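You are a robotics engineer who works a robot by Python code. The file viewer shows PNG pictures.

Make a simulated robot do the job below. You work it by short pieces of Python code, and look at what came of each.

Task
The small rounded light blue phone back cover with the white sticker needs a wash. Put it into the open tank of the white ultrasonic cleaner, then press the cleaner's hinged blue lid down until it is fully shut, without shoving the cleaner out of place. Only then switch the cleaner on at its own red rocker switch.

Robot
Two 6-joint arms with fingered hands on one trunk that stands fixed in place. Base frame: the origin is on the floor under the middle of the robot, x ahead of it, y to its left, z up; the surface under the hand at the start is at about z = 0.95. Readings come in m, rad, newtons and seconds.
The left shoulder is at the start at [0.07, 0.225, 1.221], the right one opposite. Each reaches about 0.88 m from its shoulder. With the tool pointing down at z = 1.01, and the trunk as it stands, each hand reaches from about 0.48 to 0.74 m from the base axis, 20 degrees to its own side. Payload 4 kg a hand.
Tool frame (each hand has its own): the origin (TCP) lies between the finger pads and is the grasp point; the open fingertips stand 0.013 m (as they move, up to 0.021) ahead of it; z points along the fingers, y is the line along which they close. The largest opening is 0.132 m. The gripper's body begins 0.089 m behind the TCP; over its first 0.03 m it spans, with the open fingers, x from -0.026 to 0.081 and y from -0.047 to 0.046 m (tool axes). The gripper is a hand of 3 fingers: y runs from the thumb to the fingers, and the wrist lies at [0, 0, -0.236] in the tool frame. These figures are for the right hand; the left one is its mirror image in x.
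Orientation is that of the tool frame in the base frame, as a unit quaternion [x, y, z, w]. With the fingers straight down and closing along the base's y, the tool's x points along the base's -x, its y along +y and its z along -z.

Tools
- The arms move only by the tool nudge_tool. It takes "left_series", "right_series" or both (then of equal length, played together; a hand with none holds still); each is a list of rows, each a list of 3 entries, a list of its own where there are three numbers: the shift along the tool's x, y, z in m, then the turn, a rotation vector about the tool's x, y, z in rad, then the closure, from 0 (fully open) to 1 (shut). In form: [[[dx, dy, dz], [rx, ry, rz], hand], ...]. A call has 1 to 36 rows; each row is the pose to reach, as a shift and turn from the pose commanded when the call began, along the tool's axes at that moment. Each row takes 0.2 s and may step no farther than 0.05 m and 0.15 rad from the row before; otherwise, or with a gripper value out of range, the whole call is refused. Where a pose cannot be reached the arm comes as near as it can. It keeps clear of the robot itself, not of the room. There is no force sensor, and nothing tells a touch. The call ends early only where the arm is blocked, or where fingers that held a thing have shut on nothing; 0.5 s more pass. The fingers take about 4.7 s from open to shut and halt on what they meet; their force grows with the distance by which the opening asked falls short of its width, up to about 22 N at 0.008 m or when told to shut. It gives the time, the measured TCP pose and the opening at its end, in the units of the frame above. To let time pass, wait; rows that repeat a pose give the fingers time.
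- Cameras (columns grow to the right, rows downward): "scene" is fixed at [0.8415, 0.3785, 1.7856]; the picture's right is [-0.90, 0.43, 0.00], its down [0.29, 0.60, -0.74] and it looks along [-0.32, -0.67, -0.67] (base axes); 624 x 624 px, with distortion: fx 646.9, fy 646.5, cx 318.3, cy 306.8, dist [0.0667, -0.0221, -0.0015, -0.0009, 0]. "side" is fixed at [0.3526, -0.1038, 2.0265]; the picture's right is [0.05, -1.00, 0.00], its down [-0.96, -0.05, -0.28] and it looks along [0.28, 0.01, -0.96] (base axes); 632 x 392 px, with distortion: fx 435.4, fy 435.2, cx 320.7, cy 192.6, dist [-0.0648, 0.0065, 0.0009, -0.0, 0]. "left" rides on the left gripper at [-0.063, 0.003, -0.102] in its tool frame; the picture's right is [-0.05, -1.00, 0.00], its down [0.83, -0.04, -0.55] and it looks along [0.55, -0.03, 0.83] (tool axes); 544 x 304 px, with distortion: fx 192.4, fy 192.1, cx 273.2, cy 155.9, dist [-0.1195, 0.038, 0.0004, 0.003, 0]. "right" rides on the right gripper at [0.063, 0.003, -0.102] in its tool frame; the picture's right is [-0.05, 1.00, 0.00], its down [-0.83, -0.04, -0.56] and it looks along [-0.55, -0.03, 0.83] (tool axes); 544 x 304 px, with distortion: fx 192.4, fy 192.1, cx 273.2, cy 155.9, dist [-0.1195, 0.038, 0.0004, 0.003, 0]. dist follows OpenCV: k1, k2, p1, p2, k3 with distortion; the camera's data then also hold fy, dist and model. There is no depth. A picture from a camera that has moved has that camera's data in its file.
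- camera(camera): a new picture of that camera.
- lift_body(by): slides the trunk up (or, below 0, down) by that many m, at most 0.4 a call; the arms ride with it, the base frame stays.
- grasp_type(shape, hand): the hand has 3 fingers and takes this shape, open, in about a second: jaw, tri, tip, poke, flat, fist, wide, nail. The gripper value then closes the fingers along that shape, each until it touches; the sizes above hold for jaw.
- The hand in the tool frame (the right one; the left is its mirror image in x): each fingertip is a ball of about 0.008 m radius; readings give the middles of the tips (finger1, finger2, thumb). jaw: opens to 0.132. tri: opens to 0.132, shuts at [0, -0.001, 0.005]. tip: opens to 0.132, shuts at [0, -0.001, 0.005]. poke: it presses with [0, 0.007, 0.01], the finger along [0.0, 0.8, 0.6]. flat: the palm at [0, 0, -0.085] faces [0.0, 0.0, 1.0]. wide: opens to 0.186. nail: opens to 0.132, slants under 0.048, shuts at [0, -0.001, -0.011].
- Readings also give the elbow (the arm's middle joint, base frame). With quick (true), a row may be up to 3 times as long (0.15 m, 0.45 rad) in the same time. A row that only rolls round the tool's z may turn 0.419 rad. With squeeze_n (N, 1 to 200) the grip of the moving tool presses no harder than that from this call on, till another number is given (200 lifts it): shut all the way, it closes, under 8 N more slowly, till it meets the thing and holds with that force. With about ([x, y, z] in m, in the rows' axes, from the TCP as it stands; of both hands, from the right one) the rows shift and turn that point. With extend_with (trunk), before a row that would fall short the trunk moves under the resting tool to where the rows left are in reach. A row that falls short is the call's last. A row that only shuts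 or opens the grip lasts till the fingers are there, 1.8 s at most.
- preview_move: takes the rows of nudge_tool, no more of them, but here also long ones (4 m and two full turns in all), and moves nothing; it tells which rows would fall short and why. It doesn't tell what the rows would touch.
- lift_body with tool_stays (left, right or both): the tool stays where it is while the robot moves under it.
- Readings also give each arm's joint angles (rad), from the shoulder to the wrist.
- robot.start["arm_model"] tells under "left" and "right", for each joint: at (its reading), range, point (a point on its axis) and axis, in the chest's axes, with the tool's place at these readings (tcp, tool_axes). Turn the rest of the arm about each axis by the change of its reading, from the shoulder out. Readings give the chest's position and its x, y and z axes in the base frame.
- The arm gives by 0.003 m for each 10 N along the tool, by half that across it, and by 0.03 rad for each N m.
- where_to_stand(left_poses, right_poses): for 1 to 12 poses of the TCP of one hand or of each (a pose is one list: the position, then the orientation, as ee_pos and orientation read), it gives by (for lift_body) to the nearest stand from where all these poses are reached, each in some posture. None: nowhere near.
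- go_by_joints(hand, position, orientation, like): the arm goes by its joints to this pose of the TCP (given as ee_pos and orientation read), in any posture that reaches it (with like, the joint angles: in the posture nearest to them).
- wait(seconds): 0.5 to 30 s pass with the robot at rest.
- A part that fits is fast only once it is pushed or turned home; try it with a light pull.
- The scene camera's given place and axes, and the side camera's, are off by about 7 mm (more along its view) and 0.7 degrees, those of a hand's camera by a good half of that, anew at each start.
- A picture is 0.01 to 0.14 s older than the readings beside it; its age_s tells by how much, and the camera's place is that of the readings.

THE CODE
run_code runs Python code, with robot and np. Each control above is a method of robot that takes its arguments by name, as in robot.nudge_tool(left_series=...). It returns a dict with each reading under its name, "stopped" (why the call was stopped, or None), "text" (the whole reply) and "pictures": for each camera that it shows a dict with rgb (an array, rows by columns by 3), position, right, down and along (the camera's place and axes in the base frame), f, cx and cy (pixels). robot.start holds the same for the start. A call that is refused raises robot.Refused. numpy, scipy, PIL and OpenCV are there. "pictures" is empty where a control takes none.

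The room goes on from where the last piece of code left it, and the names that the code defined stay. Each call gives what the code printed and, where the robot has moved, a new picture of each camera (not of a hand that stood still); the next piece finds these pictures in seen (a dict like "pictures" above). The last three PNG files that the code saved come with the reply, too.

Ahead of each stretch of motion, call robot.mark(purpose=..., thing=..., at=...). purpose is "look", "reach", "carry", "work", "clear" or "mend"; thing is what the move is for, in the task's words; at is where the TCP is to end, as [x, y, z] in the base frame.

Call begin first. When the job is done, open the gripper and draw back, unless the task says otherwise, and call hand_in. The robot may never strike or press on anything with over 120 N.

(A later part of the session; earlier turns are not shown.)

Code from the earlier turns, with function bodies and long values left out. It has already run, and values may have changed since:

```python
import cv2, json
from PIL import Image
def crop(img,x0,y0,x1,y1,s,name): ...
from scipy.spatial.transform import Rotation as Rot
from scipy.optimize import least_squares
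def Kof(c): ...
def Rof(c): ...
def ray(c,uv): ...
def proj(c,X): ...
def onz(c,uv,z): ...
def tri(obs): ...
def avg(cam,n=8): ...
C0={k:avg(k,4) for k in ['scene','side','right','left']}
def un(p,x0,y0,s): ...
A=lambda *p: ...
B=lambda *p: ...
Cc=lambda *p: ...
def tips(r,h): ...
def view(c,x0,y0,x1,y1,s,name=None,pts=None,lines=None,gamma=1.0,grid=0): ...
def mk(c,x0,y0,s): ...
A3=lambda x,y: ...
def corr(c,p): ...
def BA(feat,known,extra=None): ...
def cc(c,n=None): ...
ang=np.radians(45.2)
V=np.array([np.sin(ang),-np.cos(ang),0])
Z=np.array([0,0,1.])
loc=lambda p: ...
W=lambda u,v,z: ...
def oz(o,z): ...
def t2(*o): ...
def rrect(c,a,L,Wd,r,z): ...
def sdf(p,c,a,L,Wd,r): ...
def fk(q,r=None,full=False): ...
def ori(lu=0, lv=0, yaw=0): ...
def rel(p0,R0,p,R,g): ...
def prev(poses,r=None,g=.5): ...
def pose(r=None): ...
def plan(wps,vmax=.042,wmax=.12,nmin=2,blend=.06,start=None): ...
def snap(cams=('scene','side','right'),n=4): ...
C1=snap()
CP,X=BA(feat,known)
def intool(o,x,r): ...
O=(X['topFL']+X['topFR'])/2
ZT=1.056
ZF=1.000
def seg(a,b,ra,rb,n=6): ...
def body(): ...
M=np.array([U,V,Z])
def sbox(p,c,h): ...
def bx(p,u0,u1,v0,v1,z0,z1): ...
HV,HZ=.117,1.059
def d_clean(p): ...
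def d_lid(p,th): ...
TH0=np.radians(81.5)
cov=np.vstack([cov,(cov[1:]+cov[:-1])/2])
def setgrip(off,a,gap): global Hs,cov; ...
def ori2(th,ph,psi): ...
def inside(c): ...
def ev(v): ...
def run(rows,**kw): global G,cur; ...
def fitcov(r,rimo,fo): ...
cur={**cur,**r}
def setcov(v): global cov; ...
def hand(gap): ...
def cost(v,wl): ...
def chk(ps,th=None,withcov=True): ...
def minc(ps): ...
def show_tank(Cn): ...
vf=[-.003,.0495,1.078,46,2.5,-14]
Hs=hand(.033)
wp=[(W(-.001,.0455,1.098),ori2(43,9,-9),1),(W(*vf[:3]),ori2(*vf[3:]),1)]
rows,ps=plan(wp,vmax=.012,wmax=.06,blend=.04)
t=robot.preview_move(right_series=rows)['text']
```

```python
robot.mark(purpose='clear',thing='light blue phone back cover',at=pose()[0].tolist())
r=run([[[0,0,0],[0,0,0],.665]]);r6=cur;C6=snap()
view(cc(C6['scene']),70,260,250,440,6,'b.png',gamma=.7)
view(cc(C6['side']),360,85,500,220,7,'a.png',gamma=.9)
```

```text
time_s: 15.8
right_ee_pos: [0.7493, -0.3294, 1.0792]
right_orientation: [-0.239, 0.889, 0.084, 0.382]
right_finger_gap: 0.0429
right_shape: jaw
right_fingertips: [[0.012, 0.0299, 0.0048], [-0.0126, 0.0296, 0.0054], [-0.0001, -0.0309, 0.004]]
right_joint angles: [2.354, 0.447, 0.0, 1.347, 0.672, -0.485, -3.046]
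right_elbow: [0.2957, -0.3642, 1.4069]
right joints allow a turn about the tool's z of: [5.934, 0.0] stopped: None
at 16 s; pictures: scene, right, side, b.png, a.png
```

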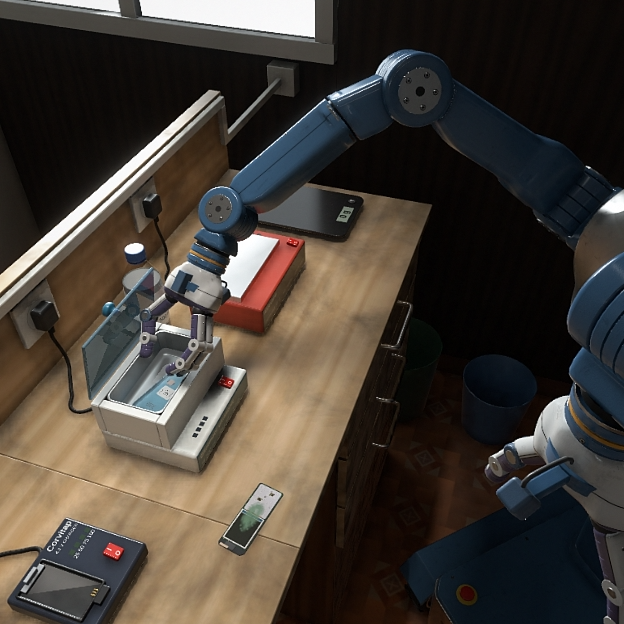

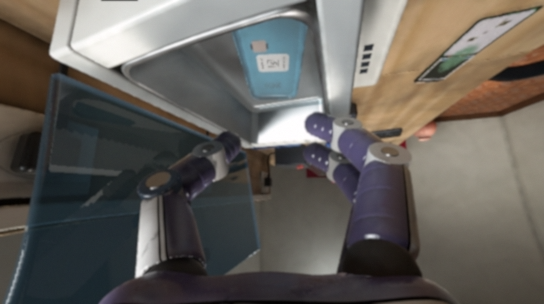

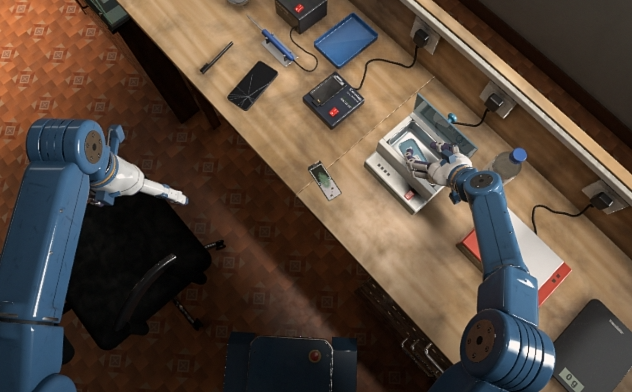

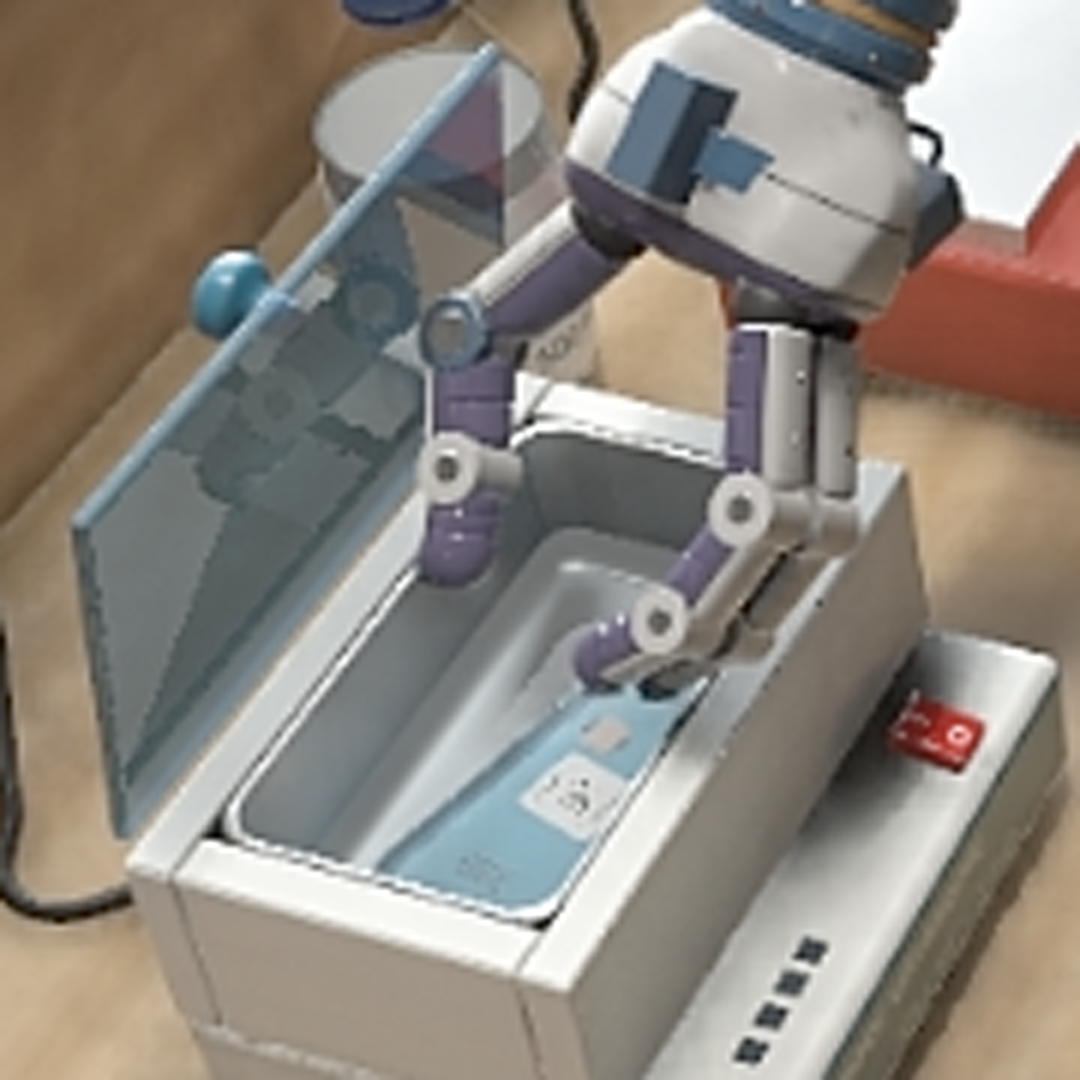

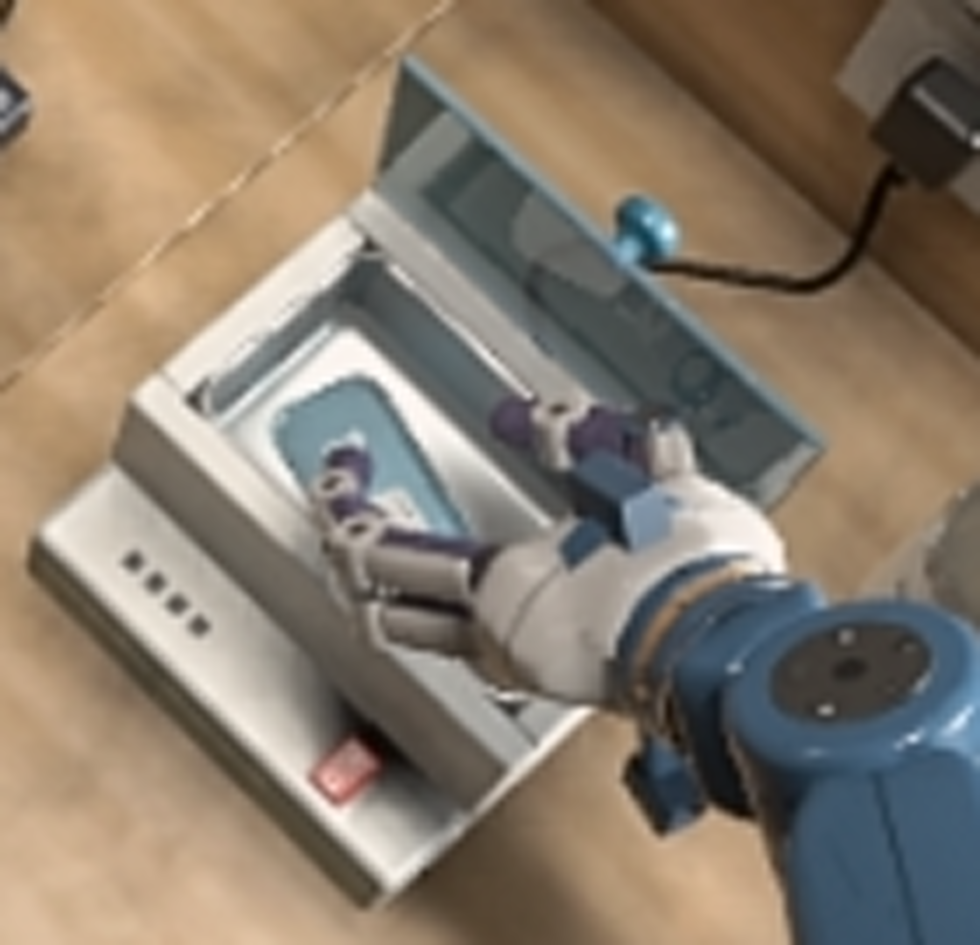

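```python
HZ=1.061
def lidlines(th,L=.116):
    e=-V*np.cos(th)+Z*np.sin(th);n=V*np.sin(th)+Z*np.cos(th)
    return [np.array([W(-.089,HV,HZ),W(-.089,HV,HZ)+L*e,W(.089,HV,HZ)+L*e,W(.089,HV,HZ),W(-.089,HV,HZ)])+k*n for k in(-.002,.002)]
top=[np.array([W(-.092,0,ZT),W(.092,0,ZT),W(.092,.117,ZT),W(-.092,.117,ZT),W(-.092,0,ZT)])]
view(cc(C6['right']),0,0,300,304,4,'a.png',lines=lidlines(TH0)+top,gamma=.6)
view(cc(C0['scene']),72,335,125,415,13,'b.png',lines=lidlines(TH0)+top,gamma=.7)
view(cc(C0['scene']),72,335,125,415,13,'c.png',gamma=.7)
x,e=t2(mk(C6['scene'],70,260,6)(575,797),(C6['right'],np.array([272.5,62.5])));print(loc(x),e)
```

```text
[0.0042 0.0535 1.0077] [array([0.6, 0.3]), array([-1. ,  0.7])]
at 16 s; pictures: a.png, b.png, c.png
```

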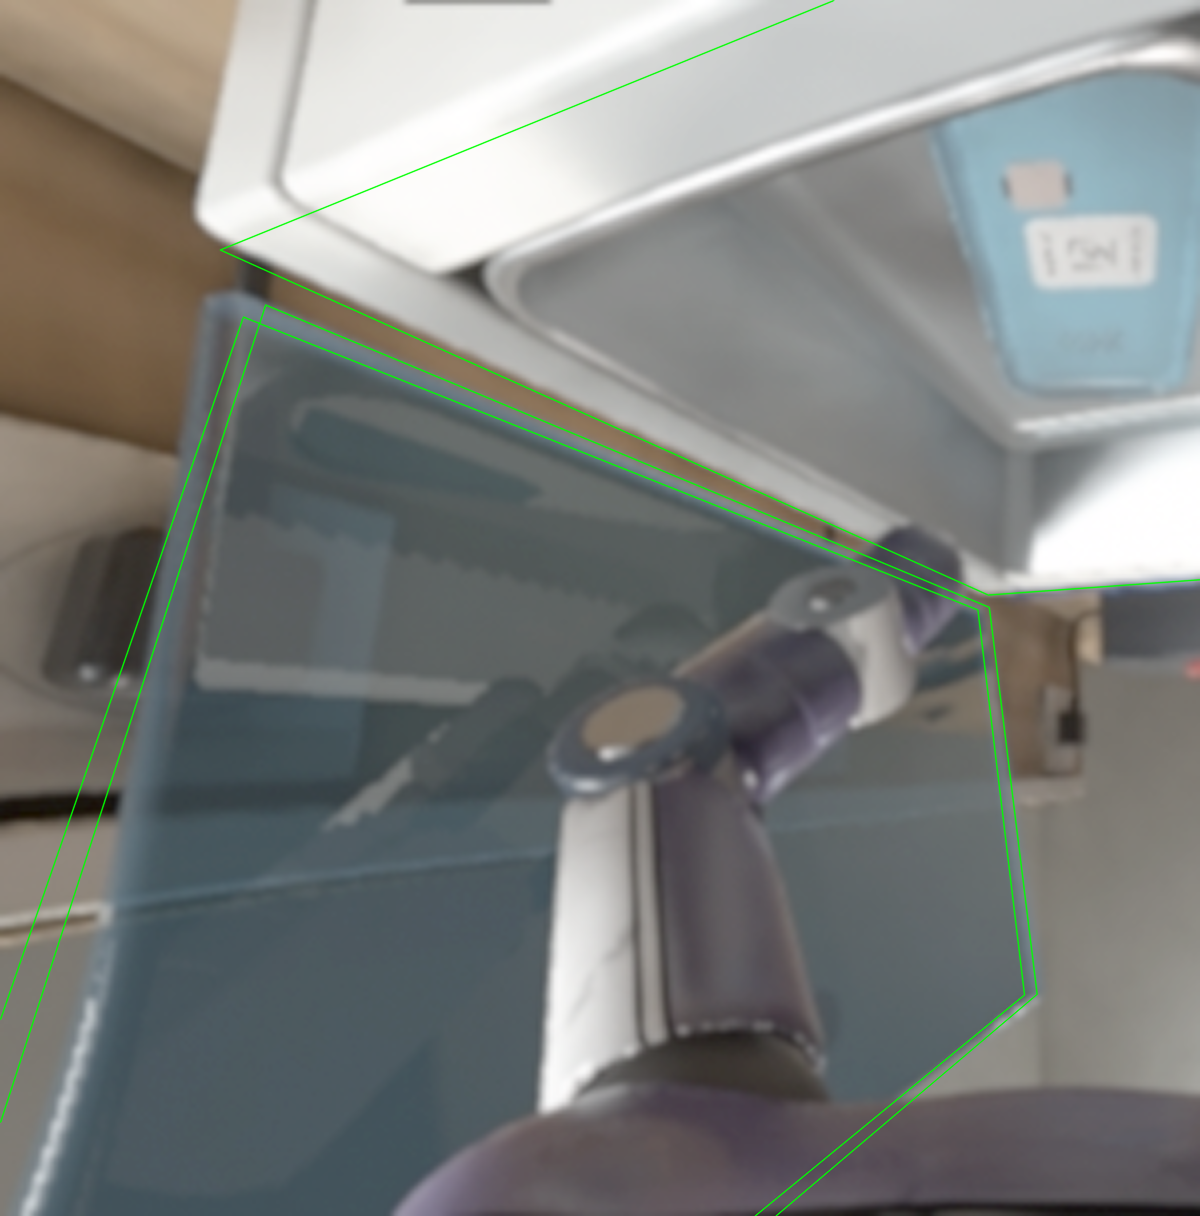

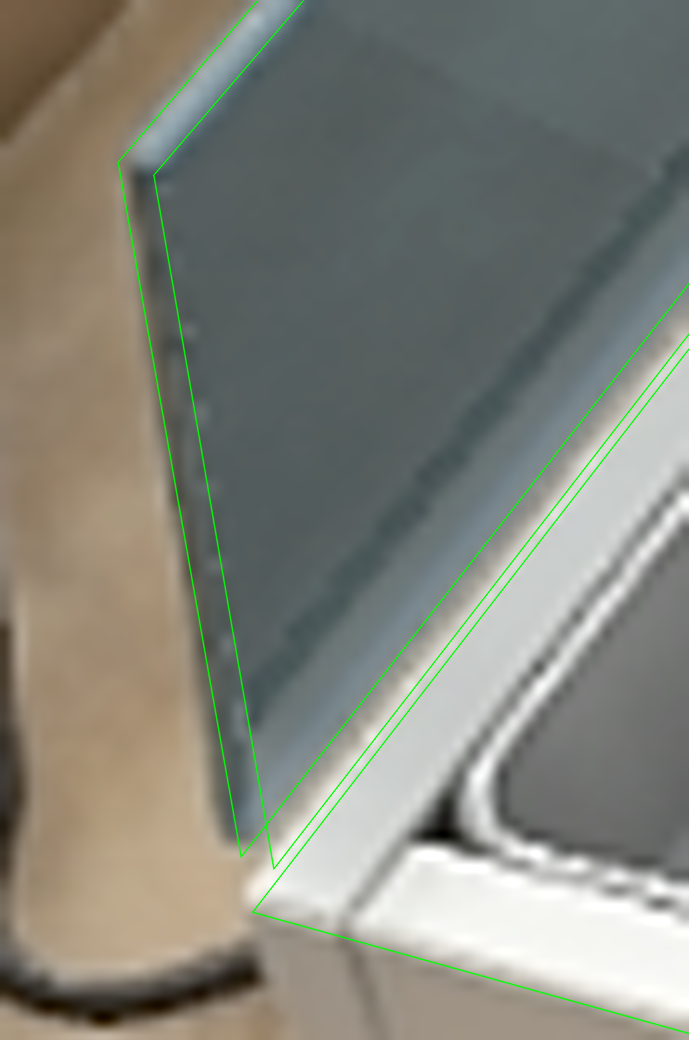

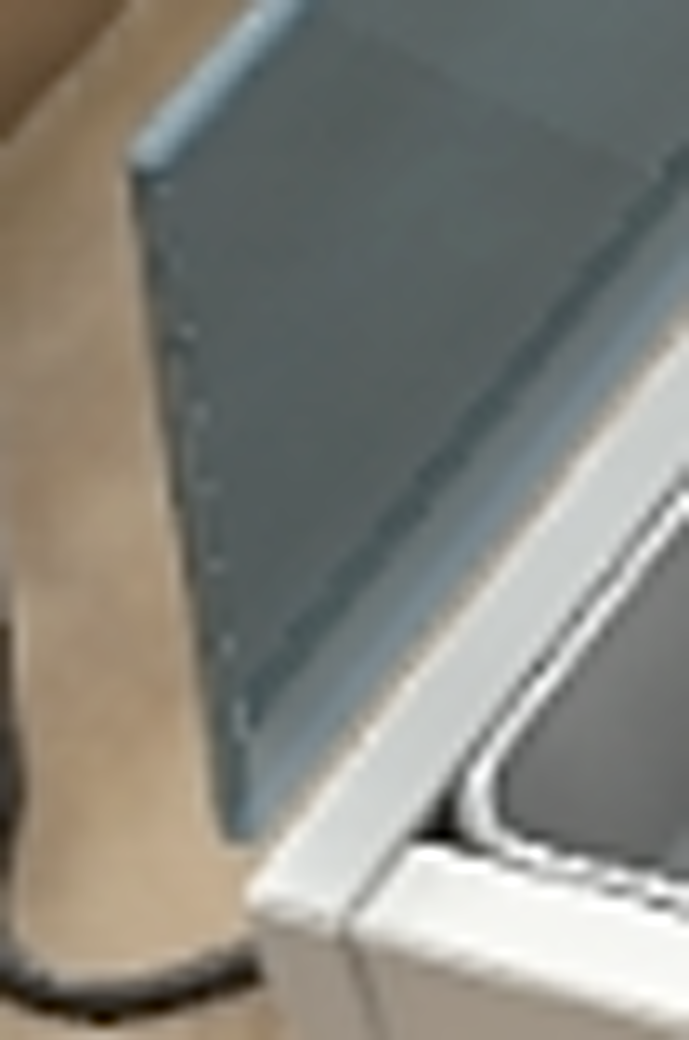

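```python
HV,HZ=.1178,1.0615;TH0=np.arctan2(1.1763-HZ,HV-.0986);print(np.degrees(TH0))
Rt=Rot.from_rotvec([0,.019,0])
def fk2(q):
    p,R=fk(q);return Rt.apply(p),Rt*R
def ik(p,R,q0):
    idx=[0,1,3,4,5,6]
    def f(x):
        q=np.zeros(7);q[idx]=x;a,b=fk2(q);return np.r_[a-p,.2*(b*R.inv()).as_rotvec()]
    s=least_squares(f,np.array(q0)[idx]);q=np.zeros(7);q[idx]=s.x;return q,np.linalg.norm(s.fun)
def iks(ps):
    q=np.array(cur['right_joint angles'])
    for p,R in ps: q,e=ik(p,R,q);print(np.round(q,2),round(e,4))
print(fk2(cur['right_joint angles'])[0],cur['right_ee_pos'])
TT=np.array([0,-.0305,.004])
def thumb_at(u,rad,offn,th):
    e=-V*np.cos(th)+Z*np.sin(th);n=V*np.sin(th)+Z*np.cos(th);return W(u,HV,HZ)+rad*e+offn*n
RL=ori2(40,13,0);tcp=lambda x,R=None:x-(R or RL).apply(TT)
uL=-.032
Hs=hand(.044)
wpA=[(W(-.008,.040,1.115),ori2(43,10,-7),.665),(W(-.02,.032,1.185),ori2(41,13,-2),.665),(tcp(thumb_at(uL,.145,.002,TH0)),RL,.665),(tcp(thumb_at(uL,.128,.021,TH0)),RL,.665),(tcp(thumb_at(uL,.099,.019,TH0)),RL,.665)]
rowsA,psA=plan(wpA,vmax=.028,wmax=.09,blend=.025);chk(psA,withcov=False);iks(psA)
print(robot.preview_move(right_series=rowsA)['text'])
ths=np.linspace(TH0,0,9);arc=[(tcp(thumb_at(uL,.099,.011,t)),RL) for t in ths]
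for t,a in zip(ths,arc): chk([a],t,False)
iks(arc);print(prev(psA+arc,cur,.665)['text'])
```

```text
80.50530729851846
[ 0.7501 -0.3297  1.0794] [0.7493, -0.3294, 1.0792]
[-0.004   0.0492  1.0843] hand-body 0.007 lid 0.004 bottle 0.096 red 0.105 
[-0.006   0.0446  1.0997] hand-body 0.021 lid 0.006 bottle 0.099 red 0.118 
[-0.0096  0.0389  1.1244] hand-body 0.045 lid 0.008 bottle 0.105 red 0.138 
[-0.0141  0.0359  1.1509] hand-body 0.071 lid 0.014 bottle 0.113 red 0.159 
[-0.0187  0.033   1.1773] hand-body 0.097 lid 0.023 bottle 0.127 red 0.182 
[-0.025   0.0484  1.1937] hand-body 0.113 lid 0.015 bottle 0.126 red 0.196 
[-0.0301  0.0714  1.1985] hand-body 0.121 lid 0.013 bottle 0.111 red 0.200 
[-0.0301  0.0874  1.1814] hand-body 0.108 lid 0.009 bottle 0.088 red 0.183 
[-0.0301  0.0891  1.1654] hand-body 0.093 lid 0.008 bottle 0.076 red 0.168 
[-0.0301  0.0896  1.16  ] hand-body 0.088 lid 0.007 bottle 0.072 red 0.163 
[ 2.37  0.45  0.    1.36  0.64 -0.48 -3.03] 0.0
[ 2.42  0.44  0.    1.39  0.55 -0.46 -2.97] 0.0
[ 2.49  0.43  0.    1.41  0.42 -0.47 -2.87] 0.0
[ 2.54  0.42  0.    1.41  0.32 -0.52 -2.8 ] 0.0
[ 2.59  0.42  0.    1.39  0.25 -0.57 -2.75] 0.0
[ 2.57  0.43  0.    1.29  0.23 -0.67 -2.75] 0.0
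[ 2.5   0.44  0.    1.14  0.24 -0.77 -2.78] 0.0
[ 2.43  0.45  0.    1.08  0.27 -0.78 -2.82] 0.0
[ 2.41  0.45  0.    1.09  0.29 -0.76 -2.85] 0.0
[ 2.4   0.46  0.    1.09  0.3  -0.75 -2.86] 0.0
every row is in reach
right fingertips at the last pose, as now bent (base frame): [[0.737, -0.356, 1.143], [0.75, -0.343, 1.159], [0.778, -0.398, 1.162]]
[-0.0301  0.0817  1.1587] hand-body 0.086 lid -0.001 bottle 0.078 red 0.162 
[-0.0301  0.0644  1.1562] hand-body 0.078 lid -0.001 bottle 0.091 red 0.160 
[-0.0301  0.0478  1.1507] hand-body 0.070 lid -0.000 bottle 0.098 red 0.155 
[-0.0301  0.0324  1.1424] hand-body 0.062 lid -0.000 bottle 0.104 red 0.147 
[-0.0301  0.0187  1.1316] hand-body 0.052 lid -0.000 bottle 0.110 red 0.137 
[-0.0301  0.0071  1.1185] hand-body 0.043 lid -0.001 bottle 0.116 red 0.126 
[-0.0301 -0.002   1.1036] hand-body 0.035 lid -0.000 bottle 0.122 red 0.114 
[-0.0301 -0.0084  1.0874] hand-body 0.025 lid -0.001 bottle 0.127 red 0.100 
[-0.0301 -0.0118  1.0702] hand-body 0.008 lid -0.001 bottle 0.130 red 0.087 
[ 2.43  0.46  0.    1.15  0.29 -0.72 -2.86] 0.0
[ 2.48  0.46  0.    1.25  0.27 -0.66 -2.85] 0.0
[ 2.52  0.46  0.    1.34  0.26 -0.6  -2.84] 0.0
[ 2.56  0.46  0.    1.43  0.26 -0.54 -2.85] 0.0
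[ 2.57  0.47  0.    1.5   0.27 -0.48 -2.86] 0.0
[ 2.58  0.47  0.    1.56  0.3  -0.43 -2.89] 0.0
[ 2.58  0.47  0.    1.61  0.34 -0.38 -2.94] 0.0
[ 2.56  0.47  0.    1.65  0.4  -0.34 -3.01] 0.0
[ 2.53  0.47  0.    1.67  0.49 -0.3  -3.11] 0.0
right hand would fall short: row 19 (row 19: joint 6 at its end (1 is at the shoulder); short by 0.019 m and 0.017 rad; another posture of the arm reaches the last pose; with extend_with the robot looks for a place from which the rows are in reach)
right fingertips at the last pose, as now bent (base frame): [[0.665, -0.285, 1.053], [0.678, -0.272, 1.069], [0.707, -0.327, 1.072]]
at 16 s; pictures: scene, side
```

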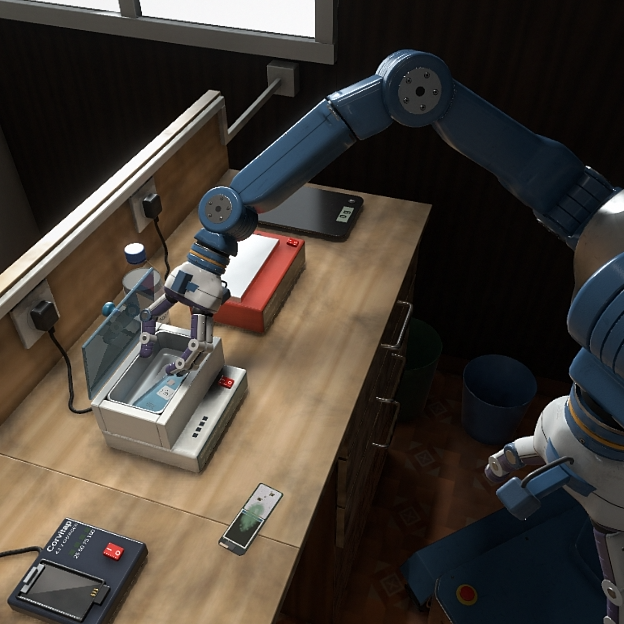

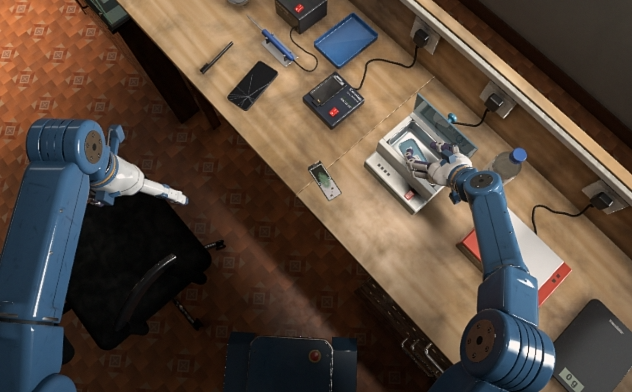

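```python
robot.mark(purpose='reach',thing="cleaner's hinged blue lid",at=wpA[-1][0].tolist())
rowsA,psA=plan(wpA,vmax=.024,wmax=.09,blend=.025)
r=run(rowsA,squeeze_n=200);r7=cur;C7=snap()
p,R=pose();print(loc(p),np.degrees((R*RL.inv()).as_rotvec()));chk([(p,R)],withcov=False)
view(cc(C7['scene']),60,230,260,480,4,'b.png',tips(cur,'right'),lines=lidlines(TH0)+top,gamma=.7)
view(cc(C7['side']),360,85,500,220,7,'a.png',tips(cur,'right'),lines=lidlines(TH0)+top,gamma=.9)
```

```text
time_s: 19.3
right_ee_pos: [0.7587, -0.3755, 1.1593]
right_orientation: [-0.322, 0.877, 0.033, 0.355]
right_finger_gap: 0.0436
right_shape: jaw
right_fingertips: [[0.012, 0.0299, 0.0048], [-0.0126, 0.0296, 0.0054], [-0.0001, -0.0309, 0.004]]
right_joint angles: [2.398, 0.456, 0.0, 1.093, 0.305, -0.747, -2.861]
right_elbow: [0.2877, -0.3659, 1.4142]
right joints allow a turn about the tool's z of: [5.76, 0.0] stopped: None
[-0.0294  0.0899  1.1593] [ 0.1186 -0.0062 -0.0884]
[-0.0294  0.0899  1.1593] hand-body 0.087 lid 0.008 bottle 0.071 red 0.163
at 19 s; pictures: scene, right, side, b.png, a.png
```

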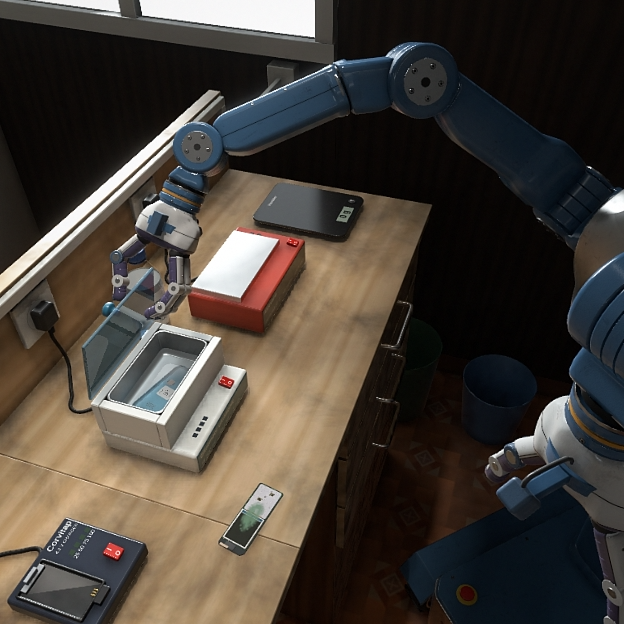

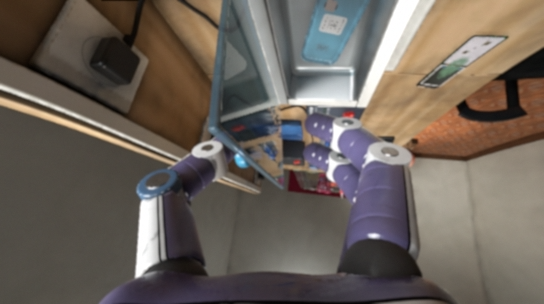

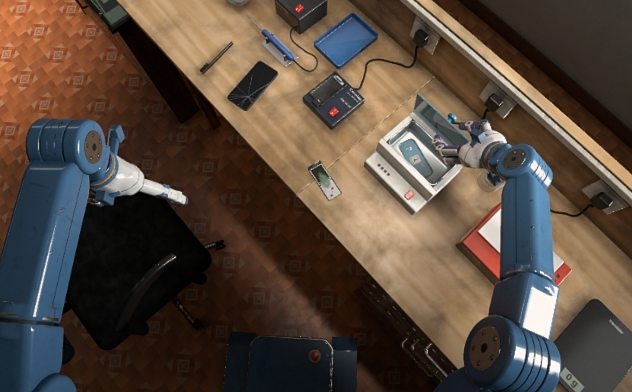

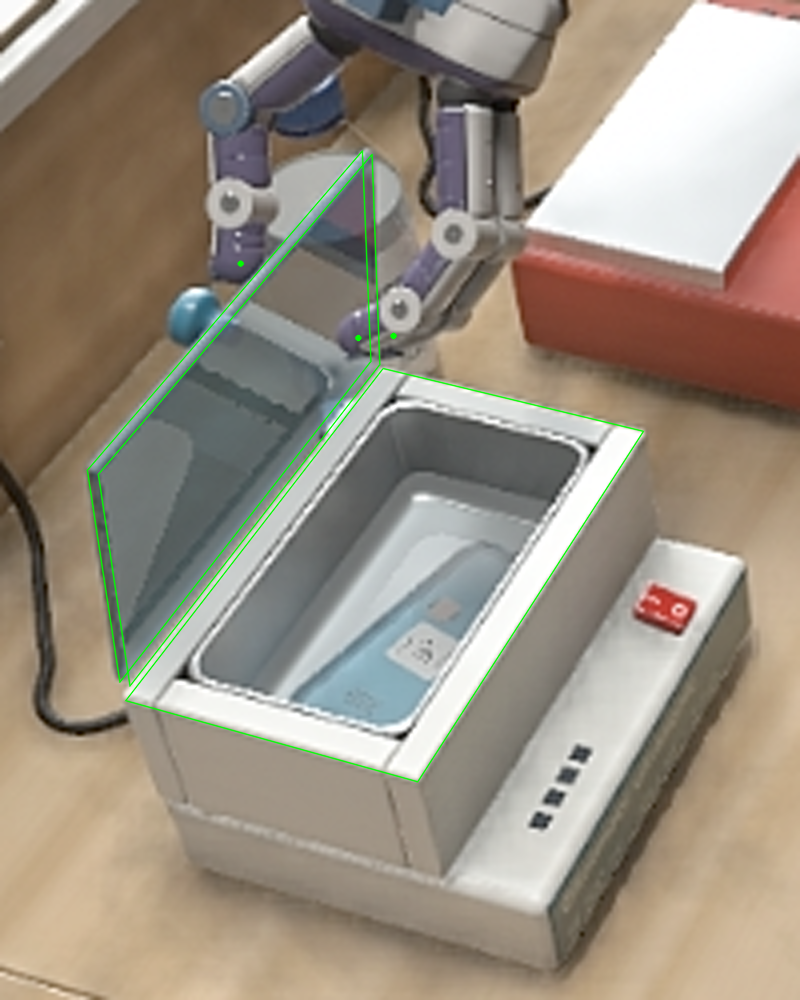

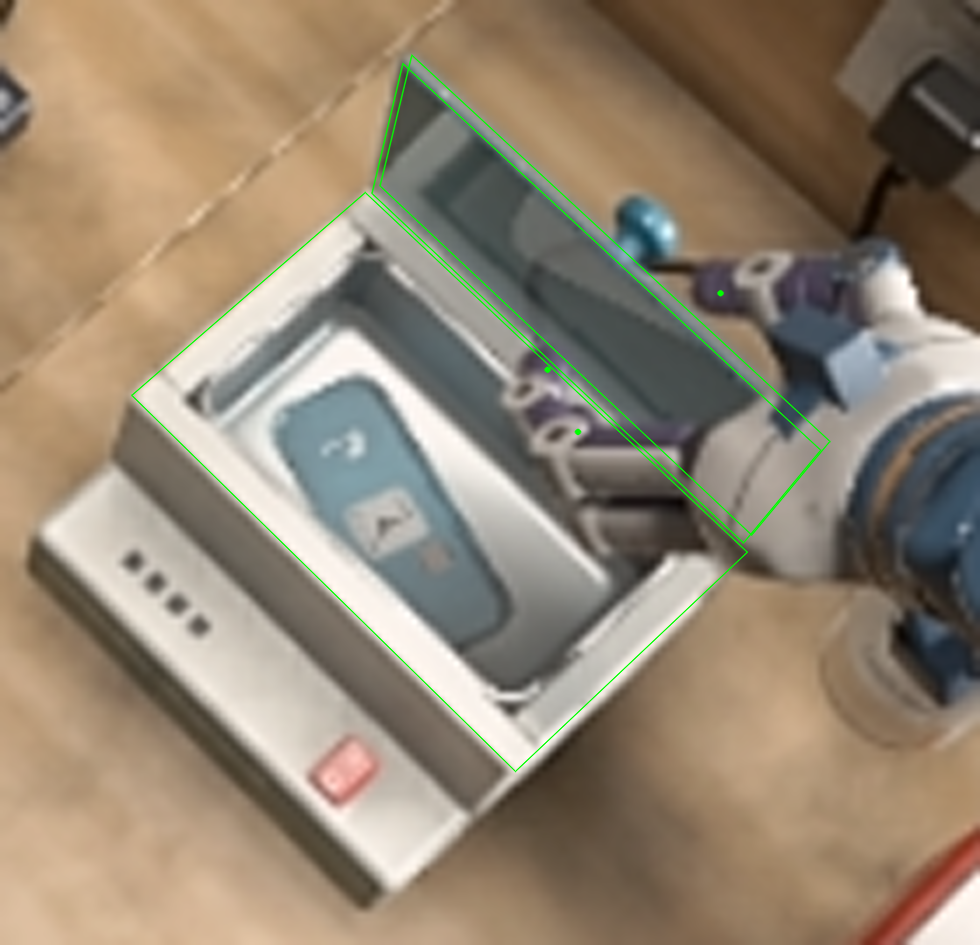

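```python
def Rarc(t): f=np.clip(t/TH0,0,1);return ori2(18+22*f,13,0)
def arcwp(t,offn=.011): return (tcp(thumb_at(uL,.100,offn,t),Rarc(t)),Rarc(t),.665)
def moved(Cn):
    for cam,fp in(('scene',[A(540,821),A(581,754),A(419,779),A(548,905),A(160,700)]),('side',[B(195,475),B(242,521),B(128,457)])):
        g0=cv2.cvtColor(C0[cam]['rgb'],cv2.COLOR_RGB2GRAY).astype(np.float32);g1=cv2.cvtColor(Cn[cam]['rgb'],cv2.COLOR_RGB2GRAY).astype(np.float32);o=[]
        for _,uv in fp:
            x,y=np.round(uv).astype(int);up=lambda a:cv2.resize(a,None,fx=8,fy=8,interpolation=cv2.INTER_CUBIC)
            m=cv2.matchTemplate(up(g1[y-19:y+20,x-19:x+20]),up(g0[y-9:y+10,x-9:x+10]),cv2.TM_CCOEFF_NORMED);_,mx,_,l=cv2.minMaxLoc(m);o.append((l[0]/8-10,l[1]/8-10,round(mx,2)))
        print(cam,o)
wp=[arcwp(t) for t in np.linspace(TH0,np.radians(55),5)]
rows,ps=plan(wp,vmax=.012,wmax=.06,blend=.02)
print(len(rows),prev(ps+[arcwp(t)[:2] for t in np.radians([45,30,15,0,-3])],cur,.665)['text'])
robot.mark(purpose='work',thing="cleaner's hinged blue lid",at=arcwp(0)[0].tolist())
r=run(rows);r8=cur;C8=snap();moved(C8)
view(cc(C8['scene']),60,230,260,480,4,'b.png',tips(cur,'right'),lines=lidlines(np.radians(55))+top,gamma=.7)
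```

```text
6 every row is in reach
right fingertips at the last pose, as now bent (base frame): [[0.658, -0.289, 1.05], [0.674, -0.273, 1.057], [0.705, -0.326, 1.068]]
time_s: 21.0
right_ee_pos: [0.7221, -0.3385, 1.1465]
right_orientation: [-0.336, 0.891, 0.009, 0.304]
right_finger_gap: 0.0436
right_shape: jaw
right_fingertips: [[0.012, 0.0299, 0.0048], [-0.0126, 0.0296, 0.0054], [-0.0001, -0.0309, 0.004]]
right_joint angles: [2.52, 0.396, 0.0, 1.321, 0.122, -0.658, -2.693]
right_elbow: [0.268, -0.348, 1.4473]
right joints allow a turn about the tool's z of: [5.585, -0.175] stopped: None
scene [(0.0, 0.0, 1.0), (0.0, 0.0, 0.98), (0.125, 0.875, 0.73), (0.0, 0.0, 1.0), (-0.25, 0.625, 0.57)]
side [(0.0, 0.0, 1.0), (0.0, 0.0, 0.99), (0.0, 0.0, 1.0)]
at 21 s; pictures: scene, right, side, b.png
```

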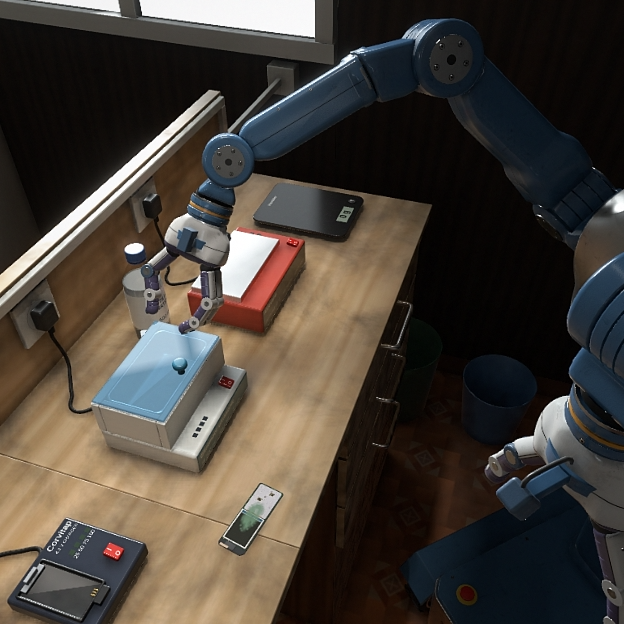

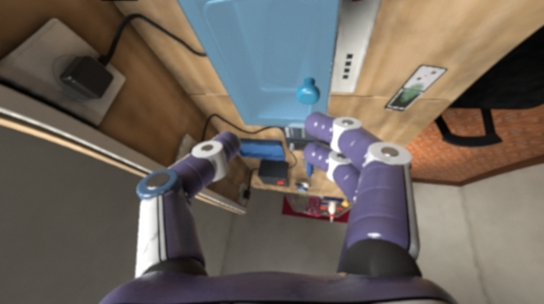

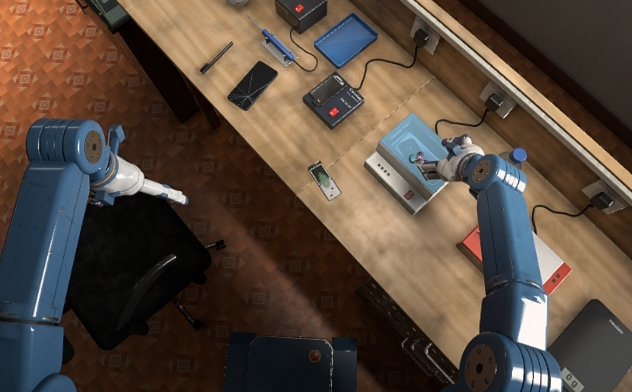

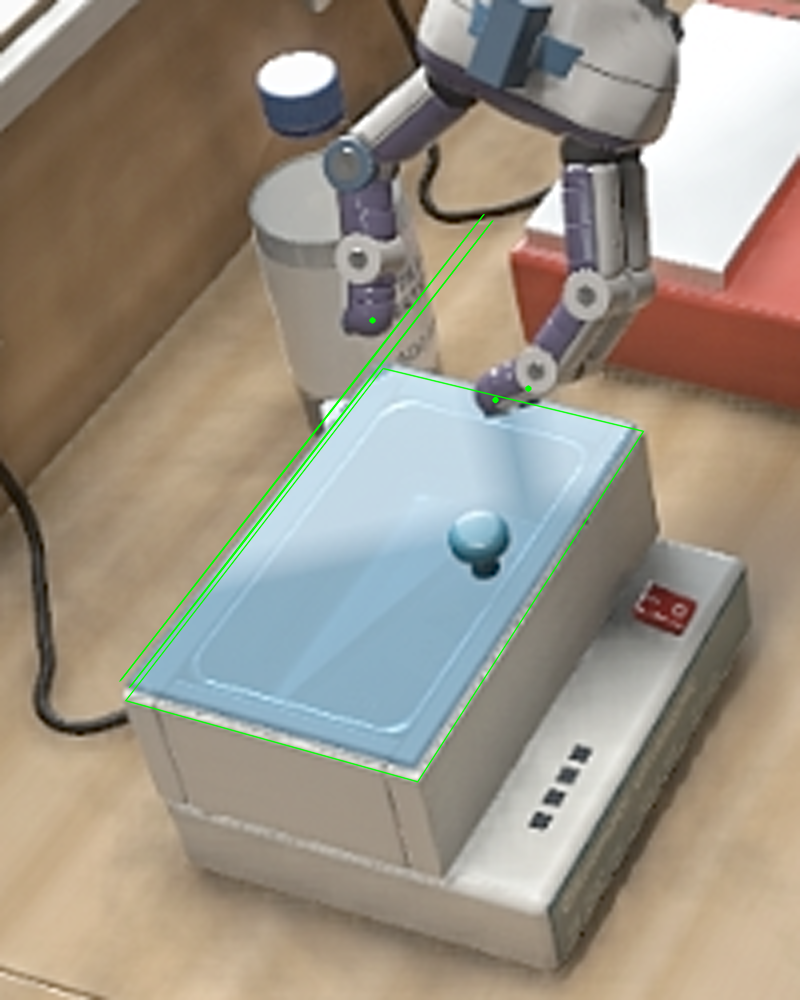

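```python
view(cc(C8['scene']),85,310,235,440,8,'a.png',lines=lidlines(0)[1:],gamma=.9)
view(cc(C8['right']),170,0,400,150,5,'b.png',lines=lidlines(0)[1:],gamma=.9)
ims=[view(Cn['scene'],212,368,242,395,18,gamma=.8) for Cn in(C0,C8)]+[view(C0['scene'],98,537,128,564,18,gamma=.8)]
ims2=[view(C1['right'],180,188,210,215,18),view(C0['side'],394,181,424,208,18),view(C0['scene'],278,229,308,256,18)]
Image.fromarray(np.vstack([np.hstack(ims),np.hstack(ims2)])).save('c.png')
x,e=t2(mk(C8['scene'],60,230,4)(479,537),(C8['right'],np.array([307.5,95])));print('knob',loc(x),e)
k=loc(X['knob'])-[0,HV,HZ];print('knob on lid',-k[1]*np.cos(TH0)+k[2]*np.sin(TH0),k[1]*np.sin(TH0)+k[2]*np.cos(TH0))
```

```text
knob [-0.0005  0.0208  1.0797] [array([0.1, 0. ]), array([-0.1,  0.1])]
knob on lid 0.09968272682752917 0.019603934630986655
at 21 s; pictures: a.png, b.png, c.png
```

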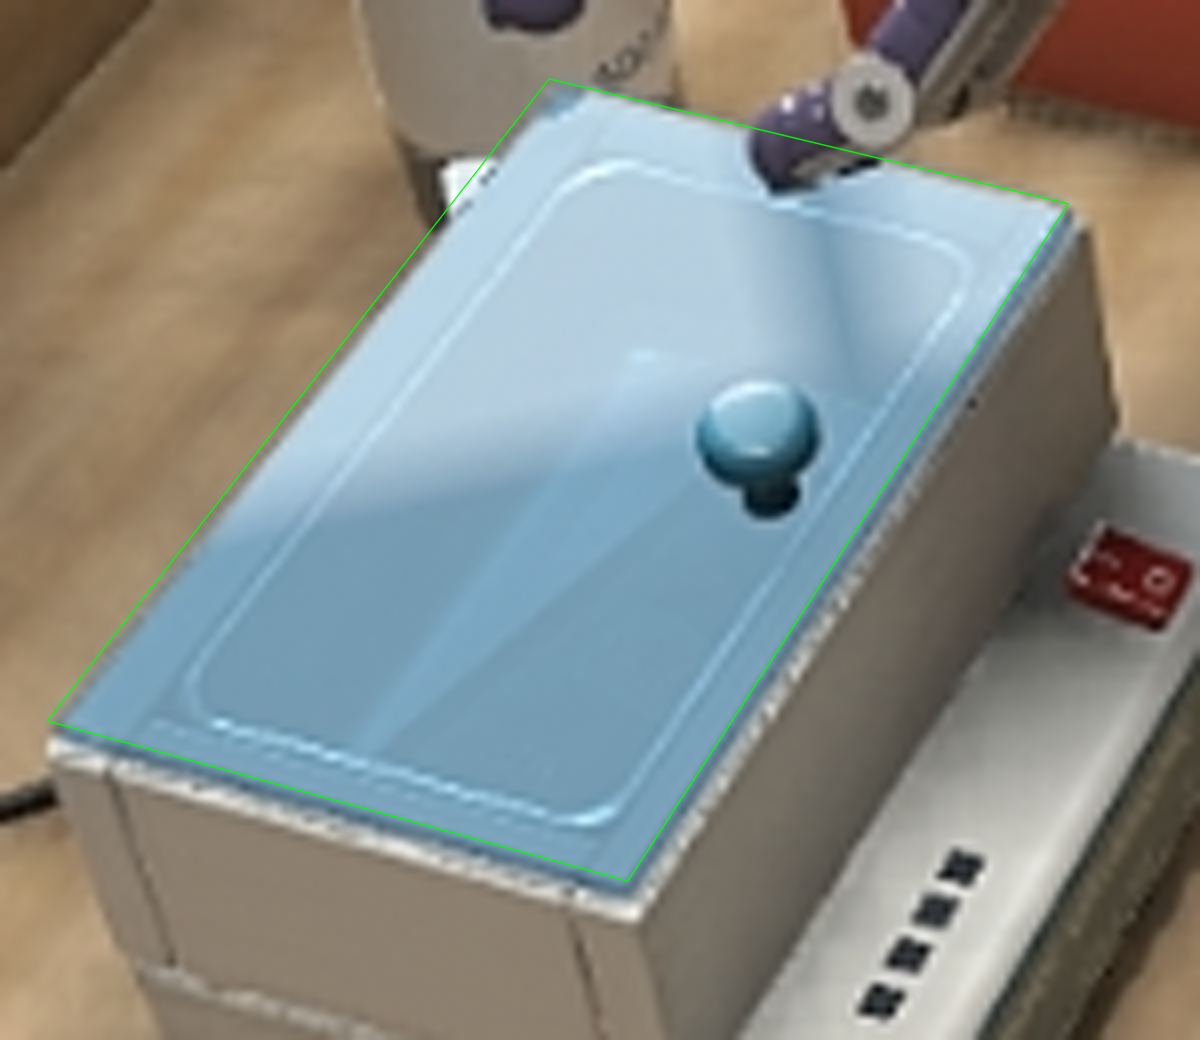

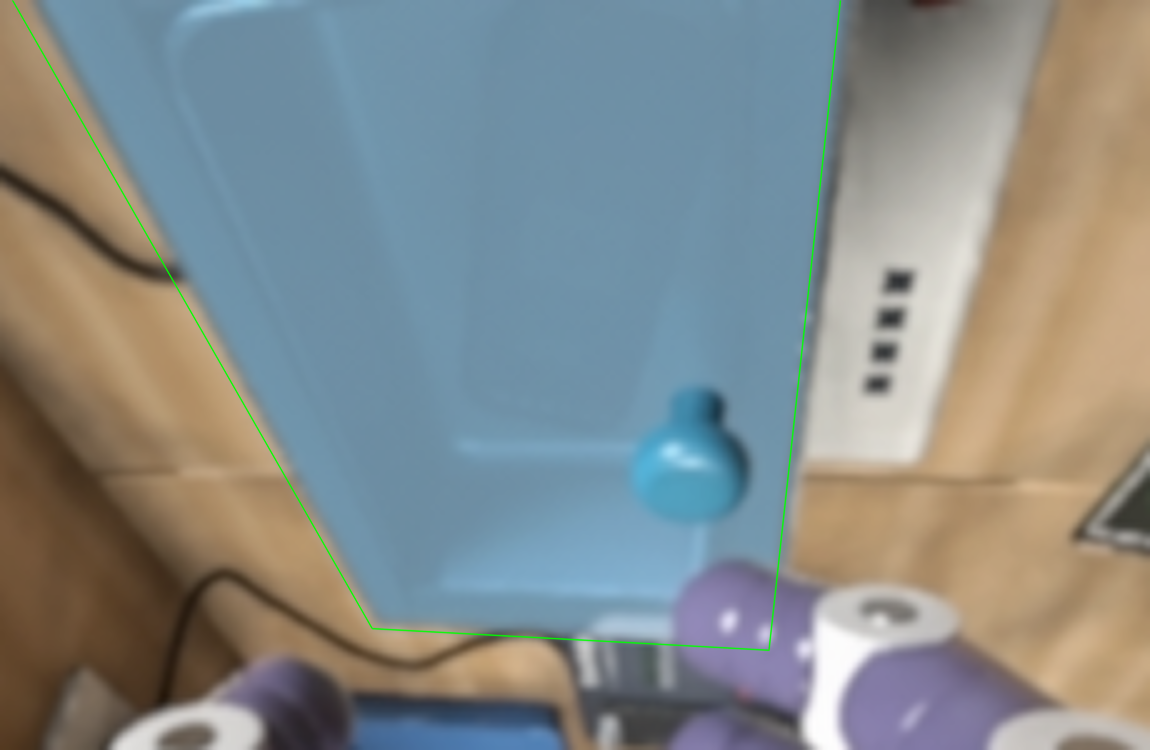

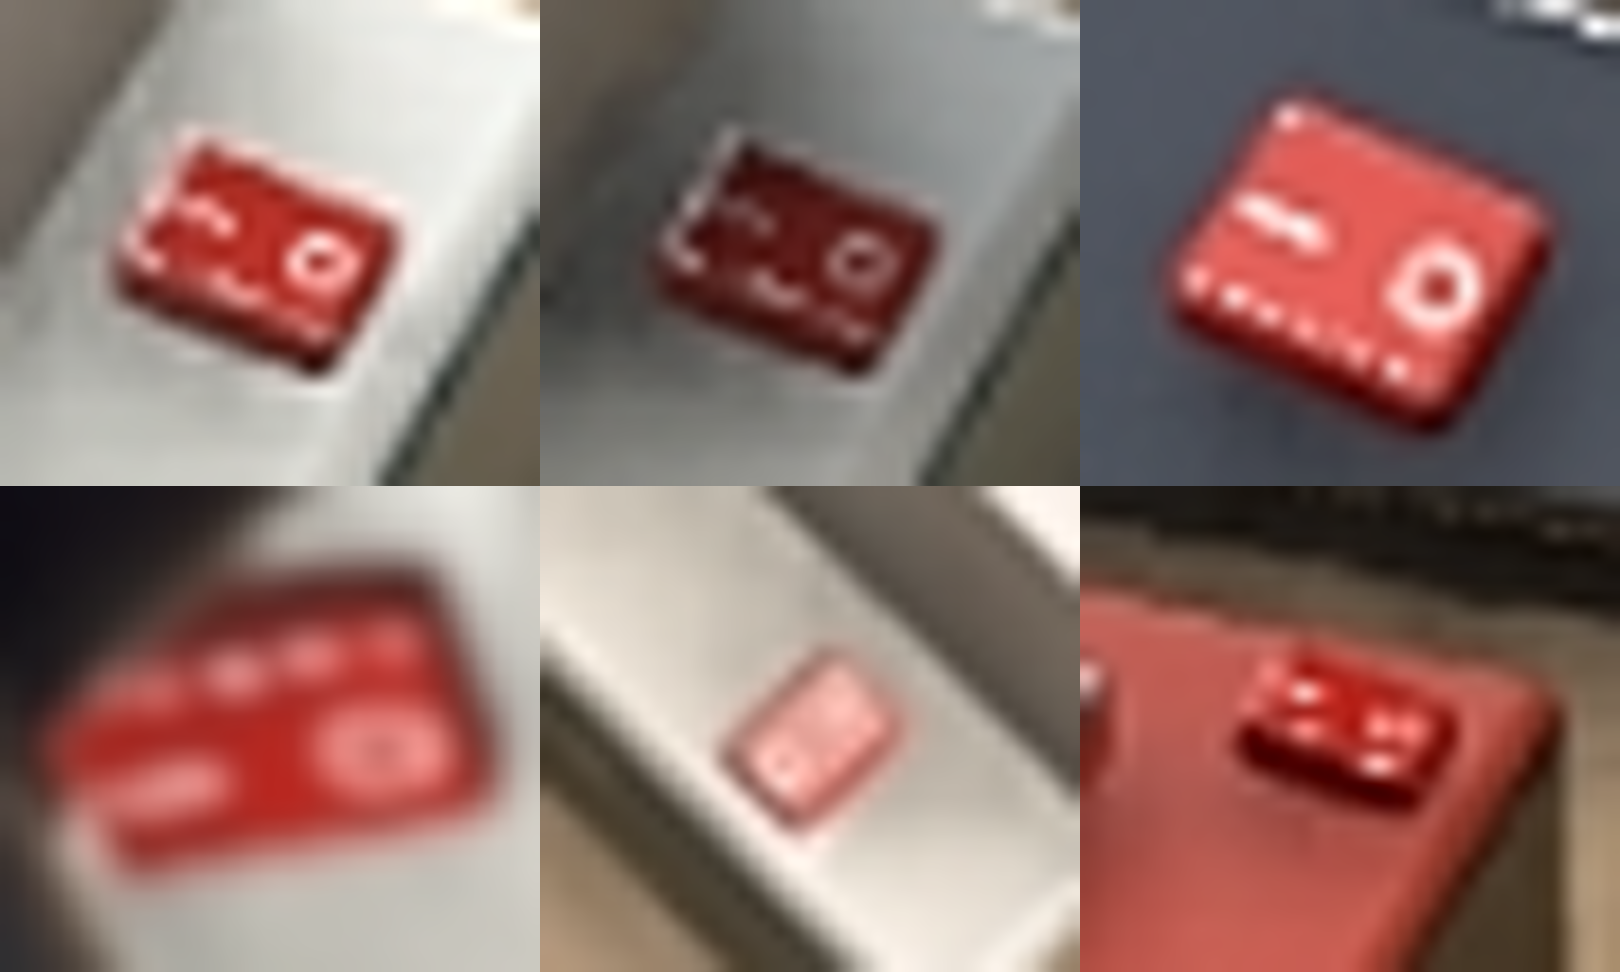

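```python
Sw=mk(C0['scene'],212,368,18);Hw=mk(C1['right'],180,188,18)
xI,e=t2(Sw(205,213),Hw(160,790-486));print('I',loc(xI),e)
xO,e=t2(Sw(322,262),Hw(383,745-486));print('O',loc(xO),e)
RP=ori2(15,14,0)
wp=[(tcp(W(uL,.028,1.11),ori2(20,14,0)),ori2(20,14,0),.665),(tcp(W(uL,.018,1.088),RP),RP,.665),(tcp(W(uL,.017,1.077),RP),RP,.665)]
rows,ps=plan(wp,vmax=.022,wmax=.08,blend=.04)
p0,R0=pose()
for z in(1.0735,1.071,1.0695): rows.append(rel(p0,R0,tcp(W(uL,.017,z),RP),RP,.665));ps.append((tcp(W(uL,.017,z),RP),RP))
chk(ps,0.,False);t=robot.preview_move(right_series=rows)['text'];print(t)
if t.startswith('every'):
    robot.mark(purpose='work',thing="cleaner's hinged blue lid",at=ps[-1][0].tolist())
    r=run(rows);r9=cur;C9=snap();moved(C9);print(loc(tips(cur,'right')[2]))
    view(cc(C9['scene']),85,290,255,440,7,'a.png',tips(cur,'right'),lines=lidlines(0)[1:],gamma=.8)
    view(cc(C9['right']),130,0,400,200,4,'b.png',[xI,xO,*tips(cur,'right')],gamma=.8)
```

```text
I [-0.0493 -0.0187  1.0077] [array([-0.2, -0.2]), array([ 0.4, -0.2])]
O [-0.0493 -0.0299  1.0048] [array([-0. , -0.1]), array([ 0.1, -0. ])]
[-0.0291  0.0345  1.1431] hand-body 0.063 lid 0.038 bottle 0.110 red 0.165 
[-0.0296  0.0244  1.1333] hand-body 0.053 lid 0.034 bottle 0.116 red 0.163 
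[-0.0301  0.0125  1.1215] hand-body 0.044 lid 0.030 bottle 0.123 red 0.160 
[-0.0307  0.0005  1.1096] hand-body 0.039 lid 0.027 bottle 0.133 red 0.158 
[-0.031  -0.0084  1.0939] hand-body 0.033 lid 0.016 bottle 0.140 red 0.154 
[-0.0311 -0.013   1.079 ] hand-body 0.017 lid 0.009 bottle 0.145 red 0.147 
[-0.0311 -0.0136  1.0736] hand-body 0.012 lid 0.004 bottle 0.145 red 0.142 
[-0.0311 -0.0136  1.0701] hand-body 0.009 lid 0.000 bottle 0.145 red 0.140 
[-0.0311 -0.0136  1.0676] hand-body 0.006 lid -0.002 bottle 0.145 red 0.138 
[-0.0311 -0.0136  1.0661] hand-body 0.005 lid -0.004 bottle 0.145 red 0.136 
every row is in reach
right fingertips at the last pose, as now bent (base frame): [[0.657, -0.292, 1.052], [0.674, -0.275, 1.058], [0.704, -0.328, 1.071]]
time_s: 23.0
right_ee_pos: [0.6839, -0.3042, 1.0683]
right_orientation: [-0.365, 0.914, -0.063, 0.166]
right_finger_gap: 0.0435
right_shape: jaw
right_fingertips: [[0.012, 0.0299, 0.0048], [-0.0126, 0.0296, 0.0054], [-0.0001, -0.0309, 0.004]]
right_joint angles: [2.456, 0.209, 0.0, 1.447, -0.164, -0.632, -2.381]
right_elbow: [0.2931, -0.2927, 1.4478]
right joints allow a turn about the tool's z of: [5.411, -0.524] stopped: None
scene [(0.0, 0.0, 1.0), (0.0, 0.0, 1.0), (0.125, 0.875, 0.73), (0.0, 0.0, 1.0), (-0.25, 0.625, 0.57)]
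side [(0.0, 0.0, 1.0), (-0.125, 0.0, 0.97), (0.0, 0.0, 1.0)]
[-0.0323  0.0176  1.0719]
at 23 s; pictures: scene, right, side, a.png, b.png
```

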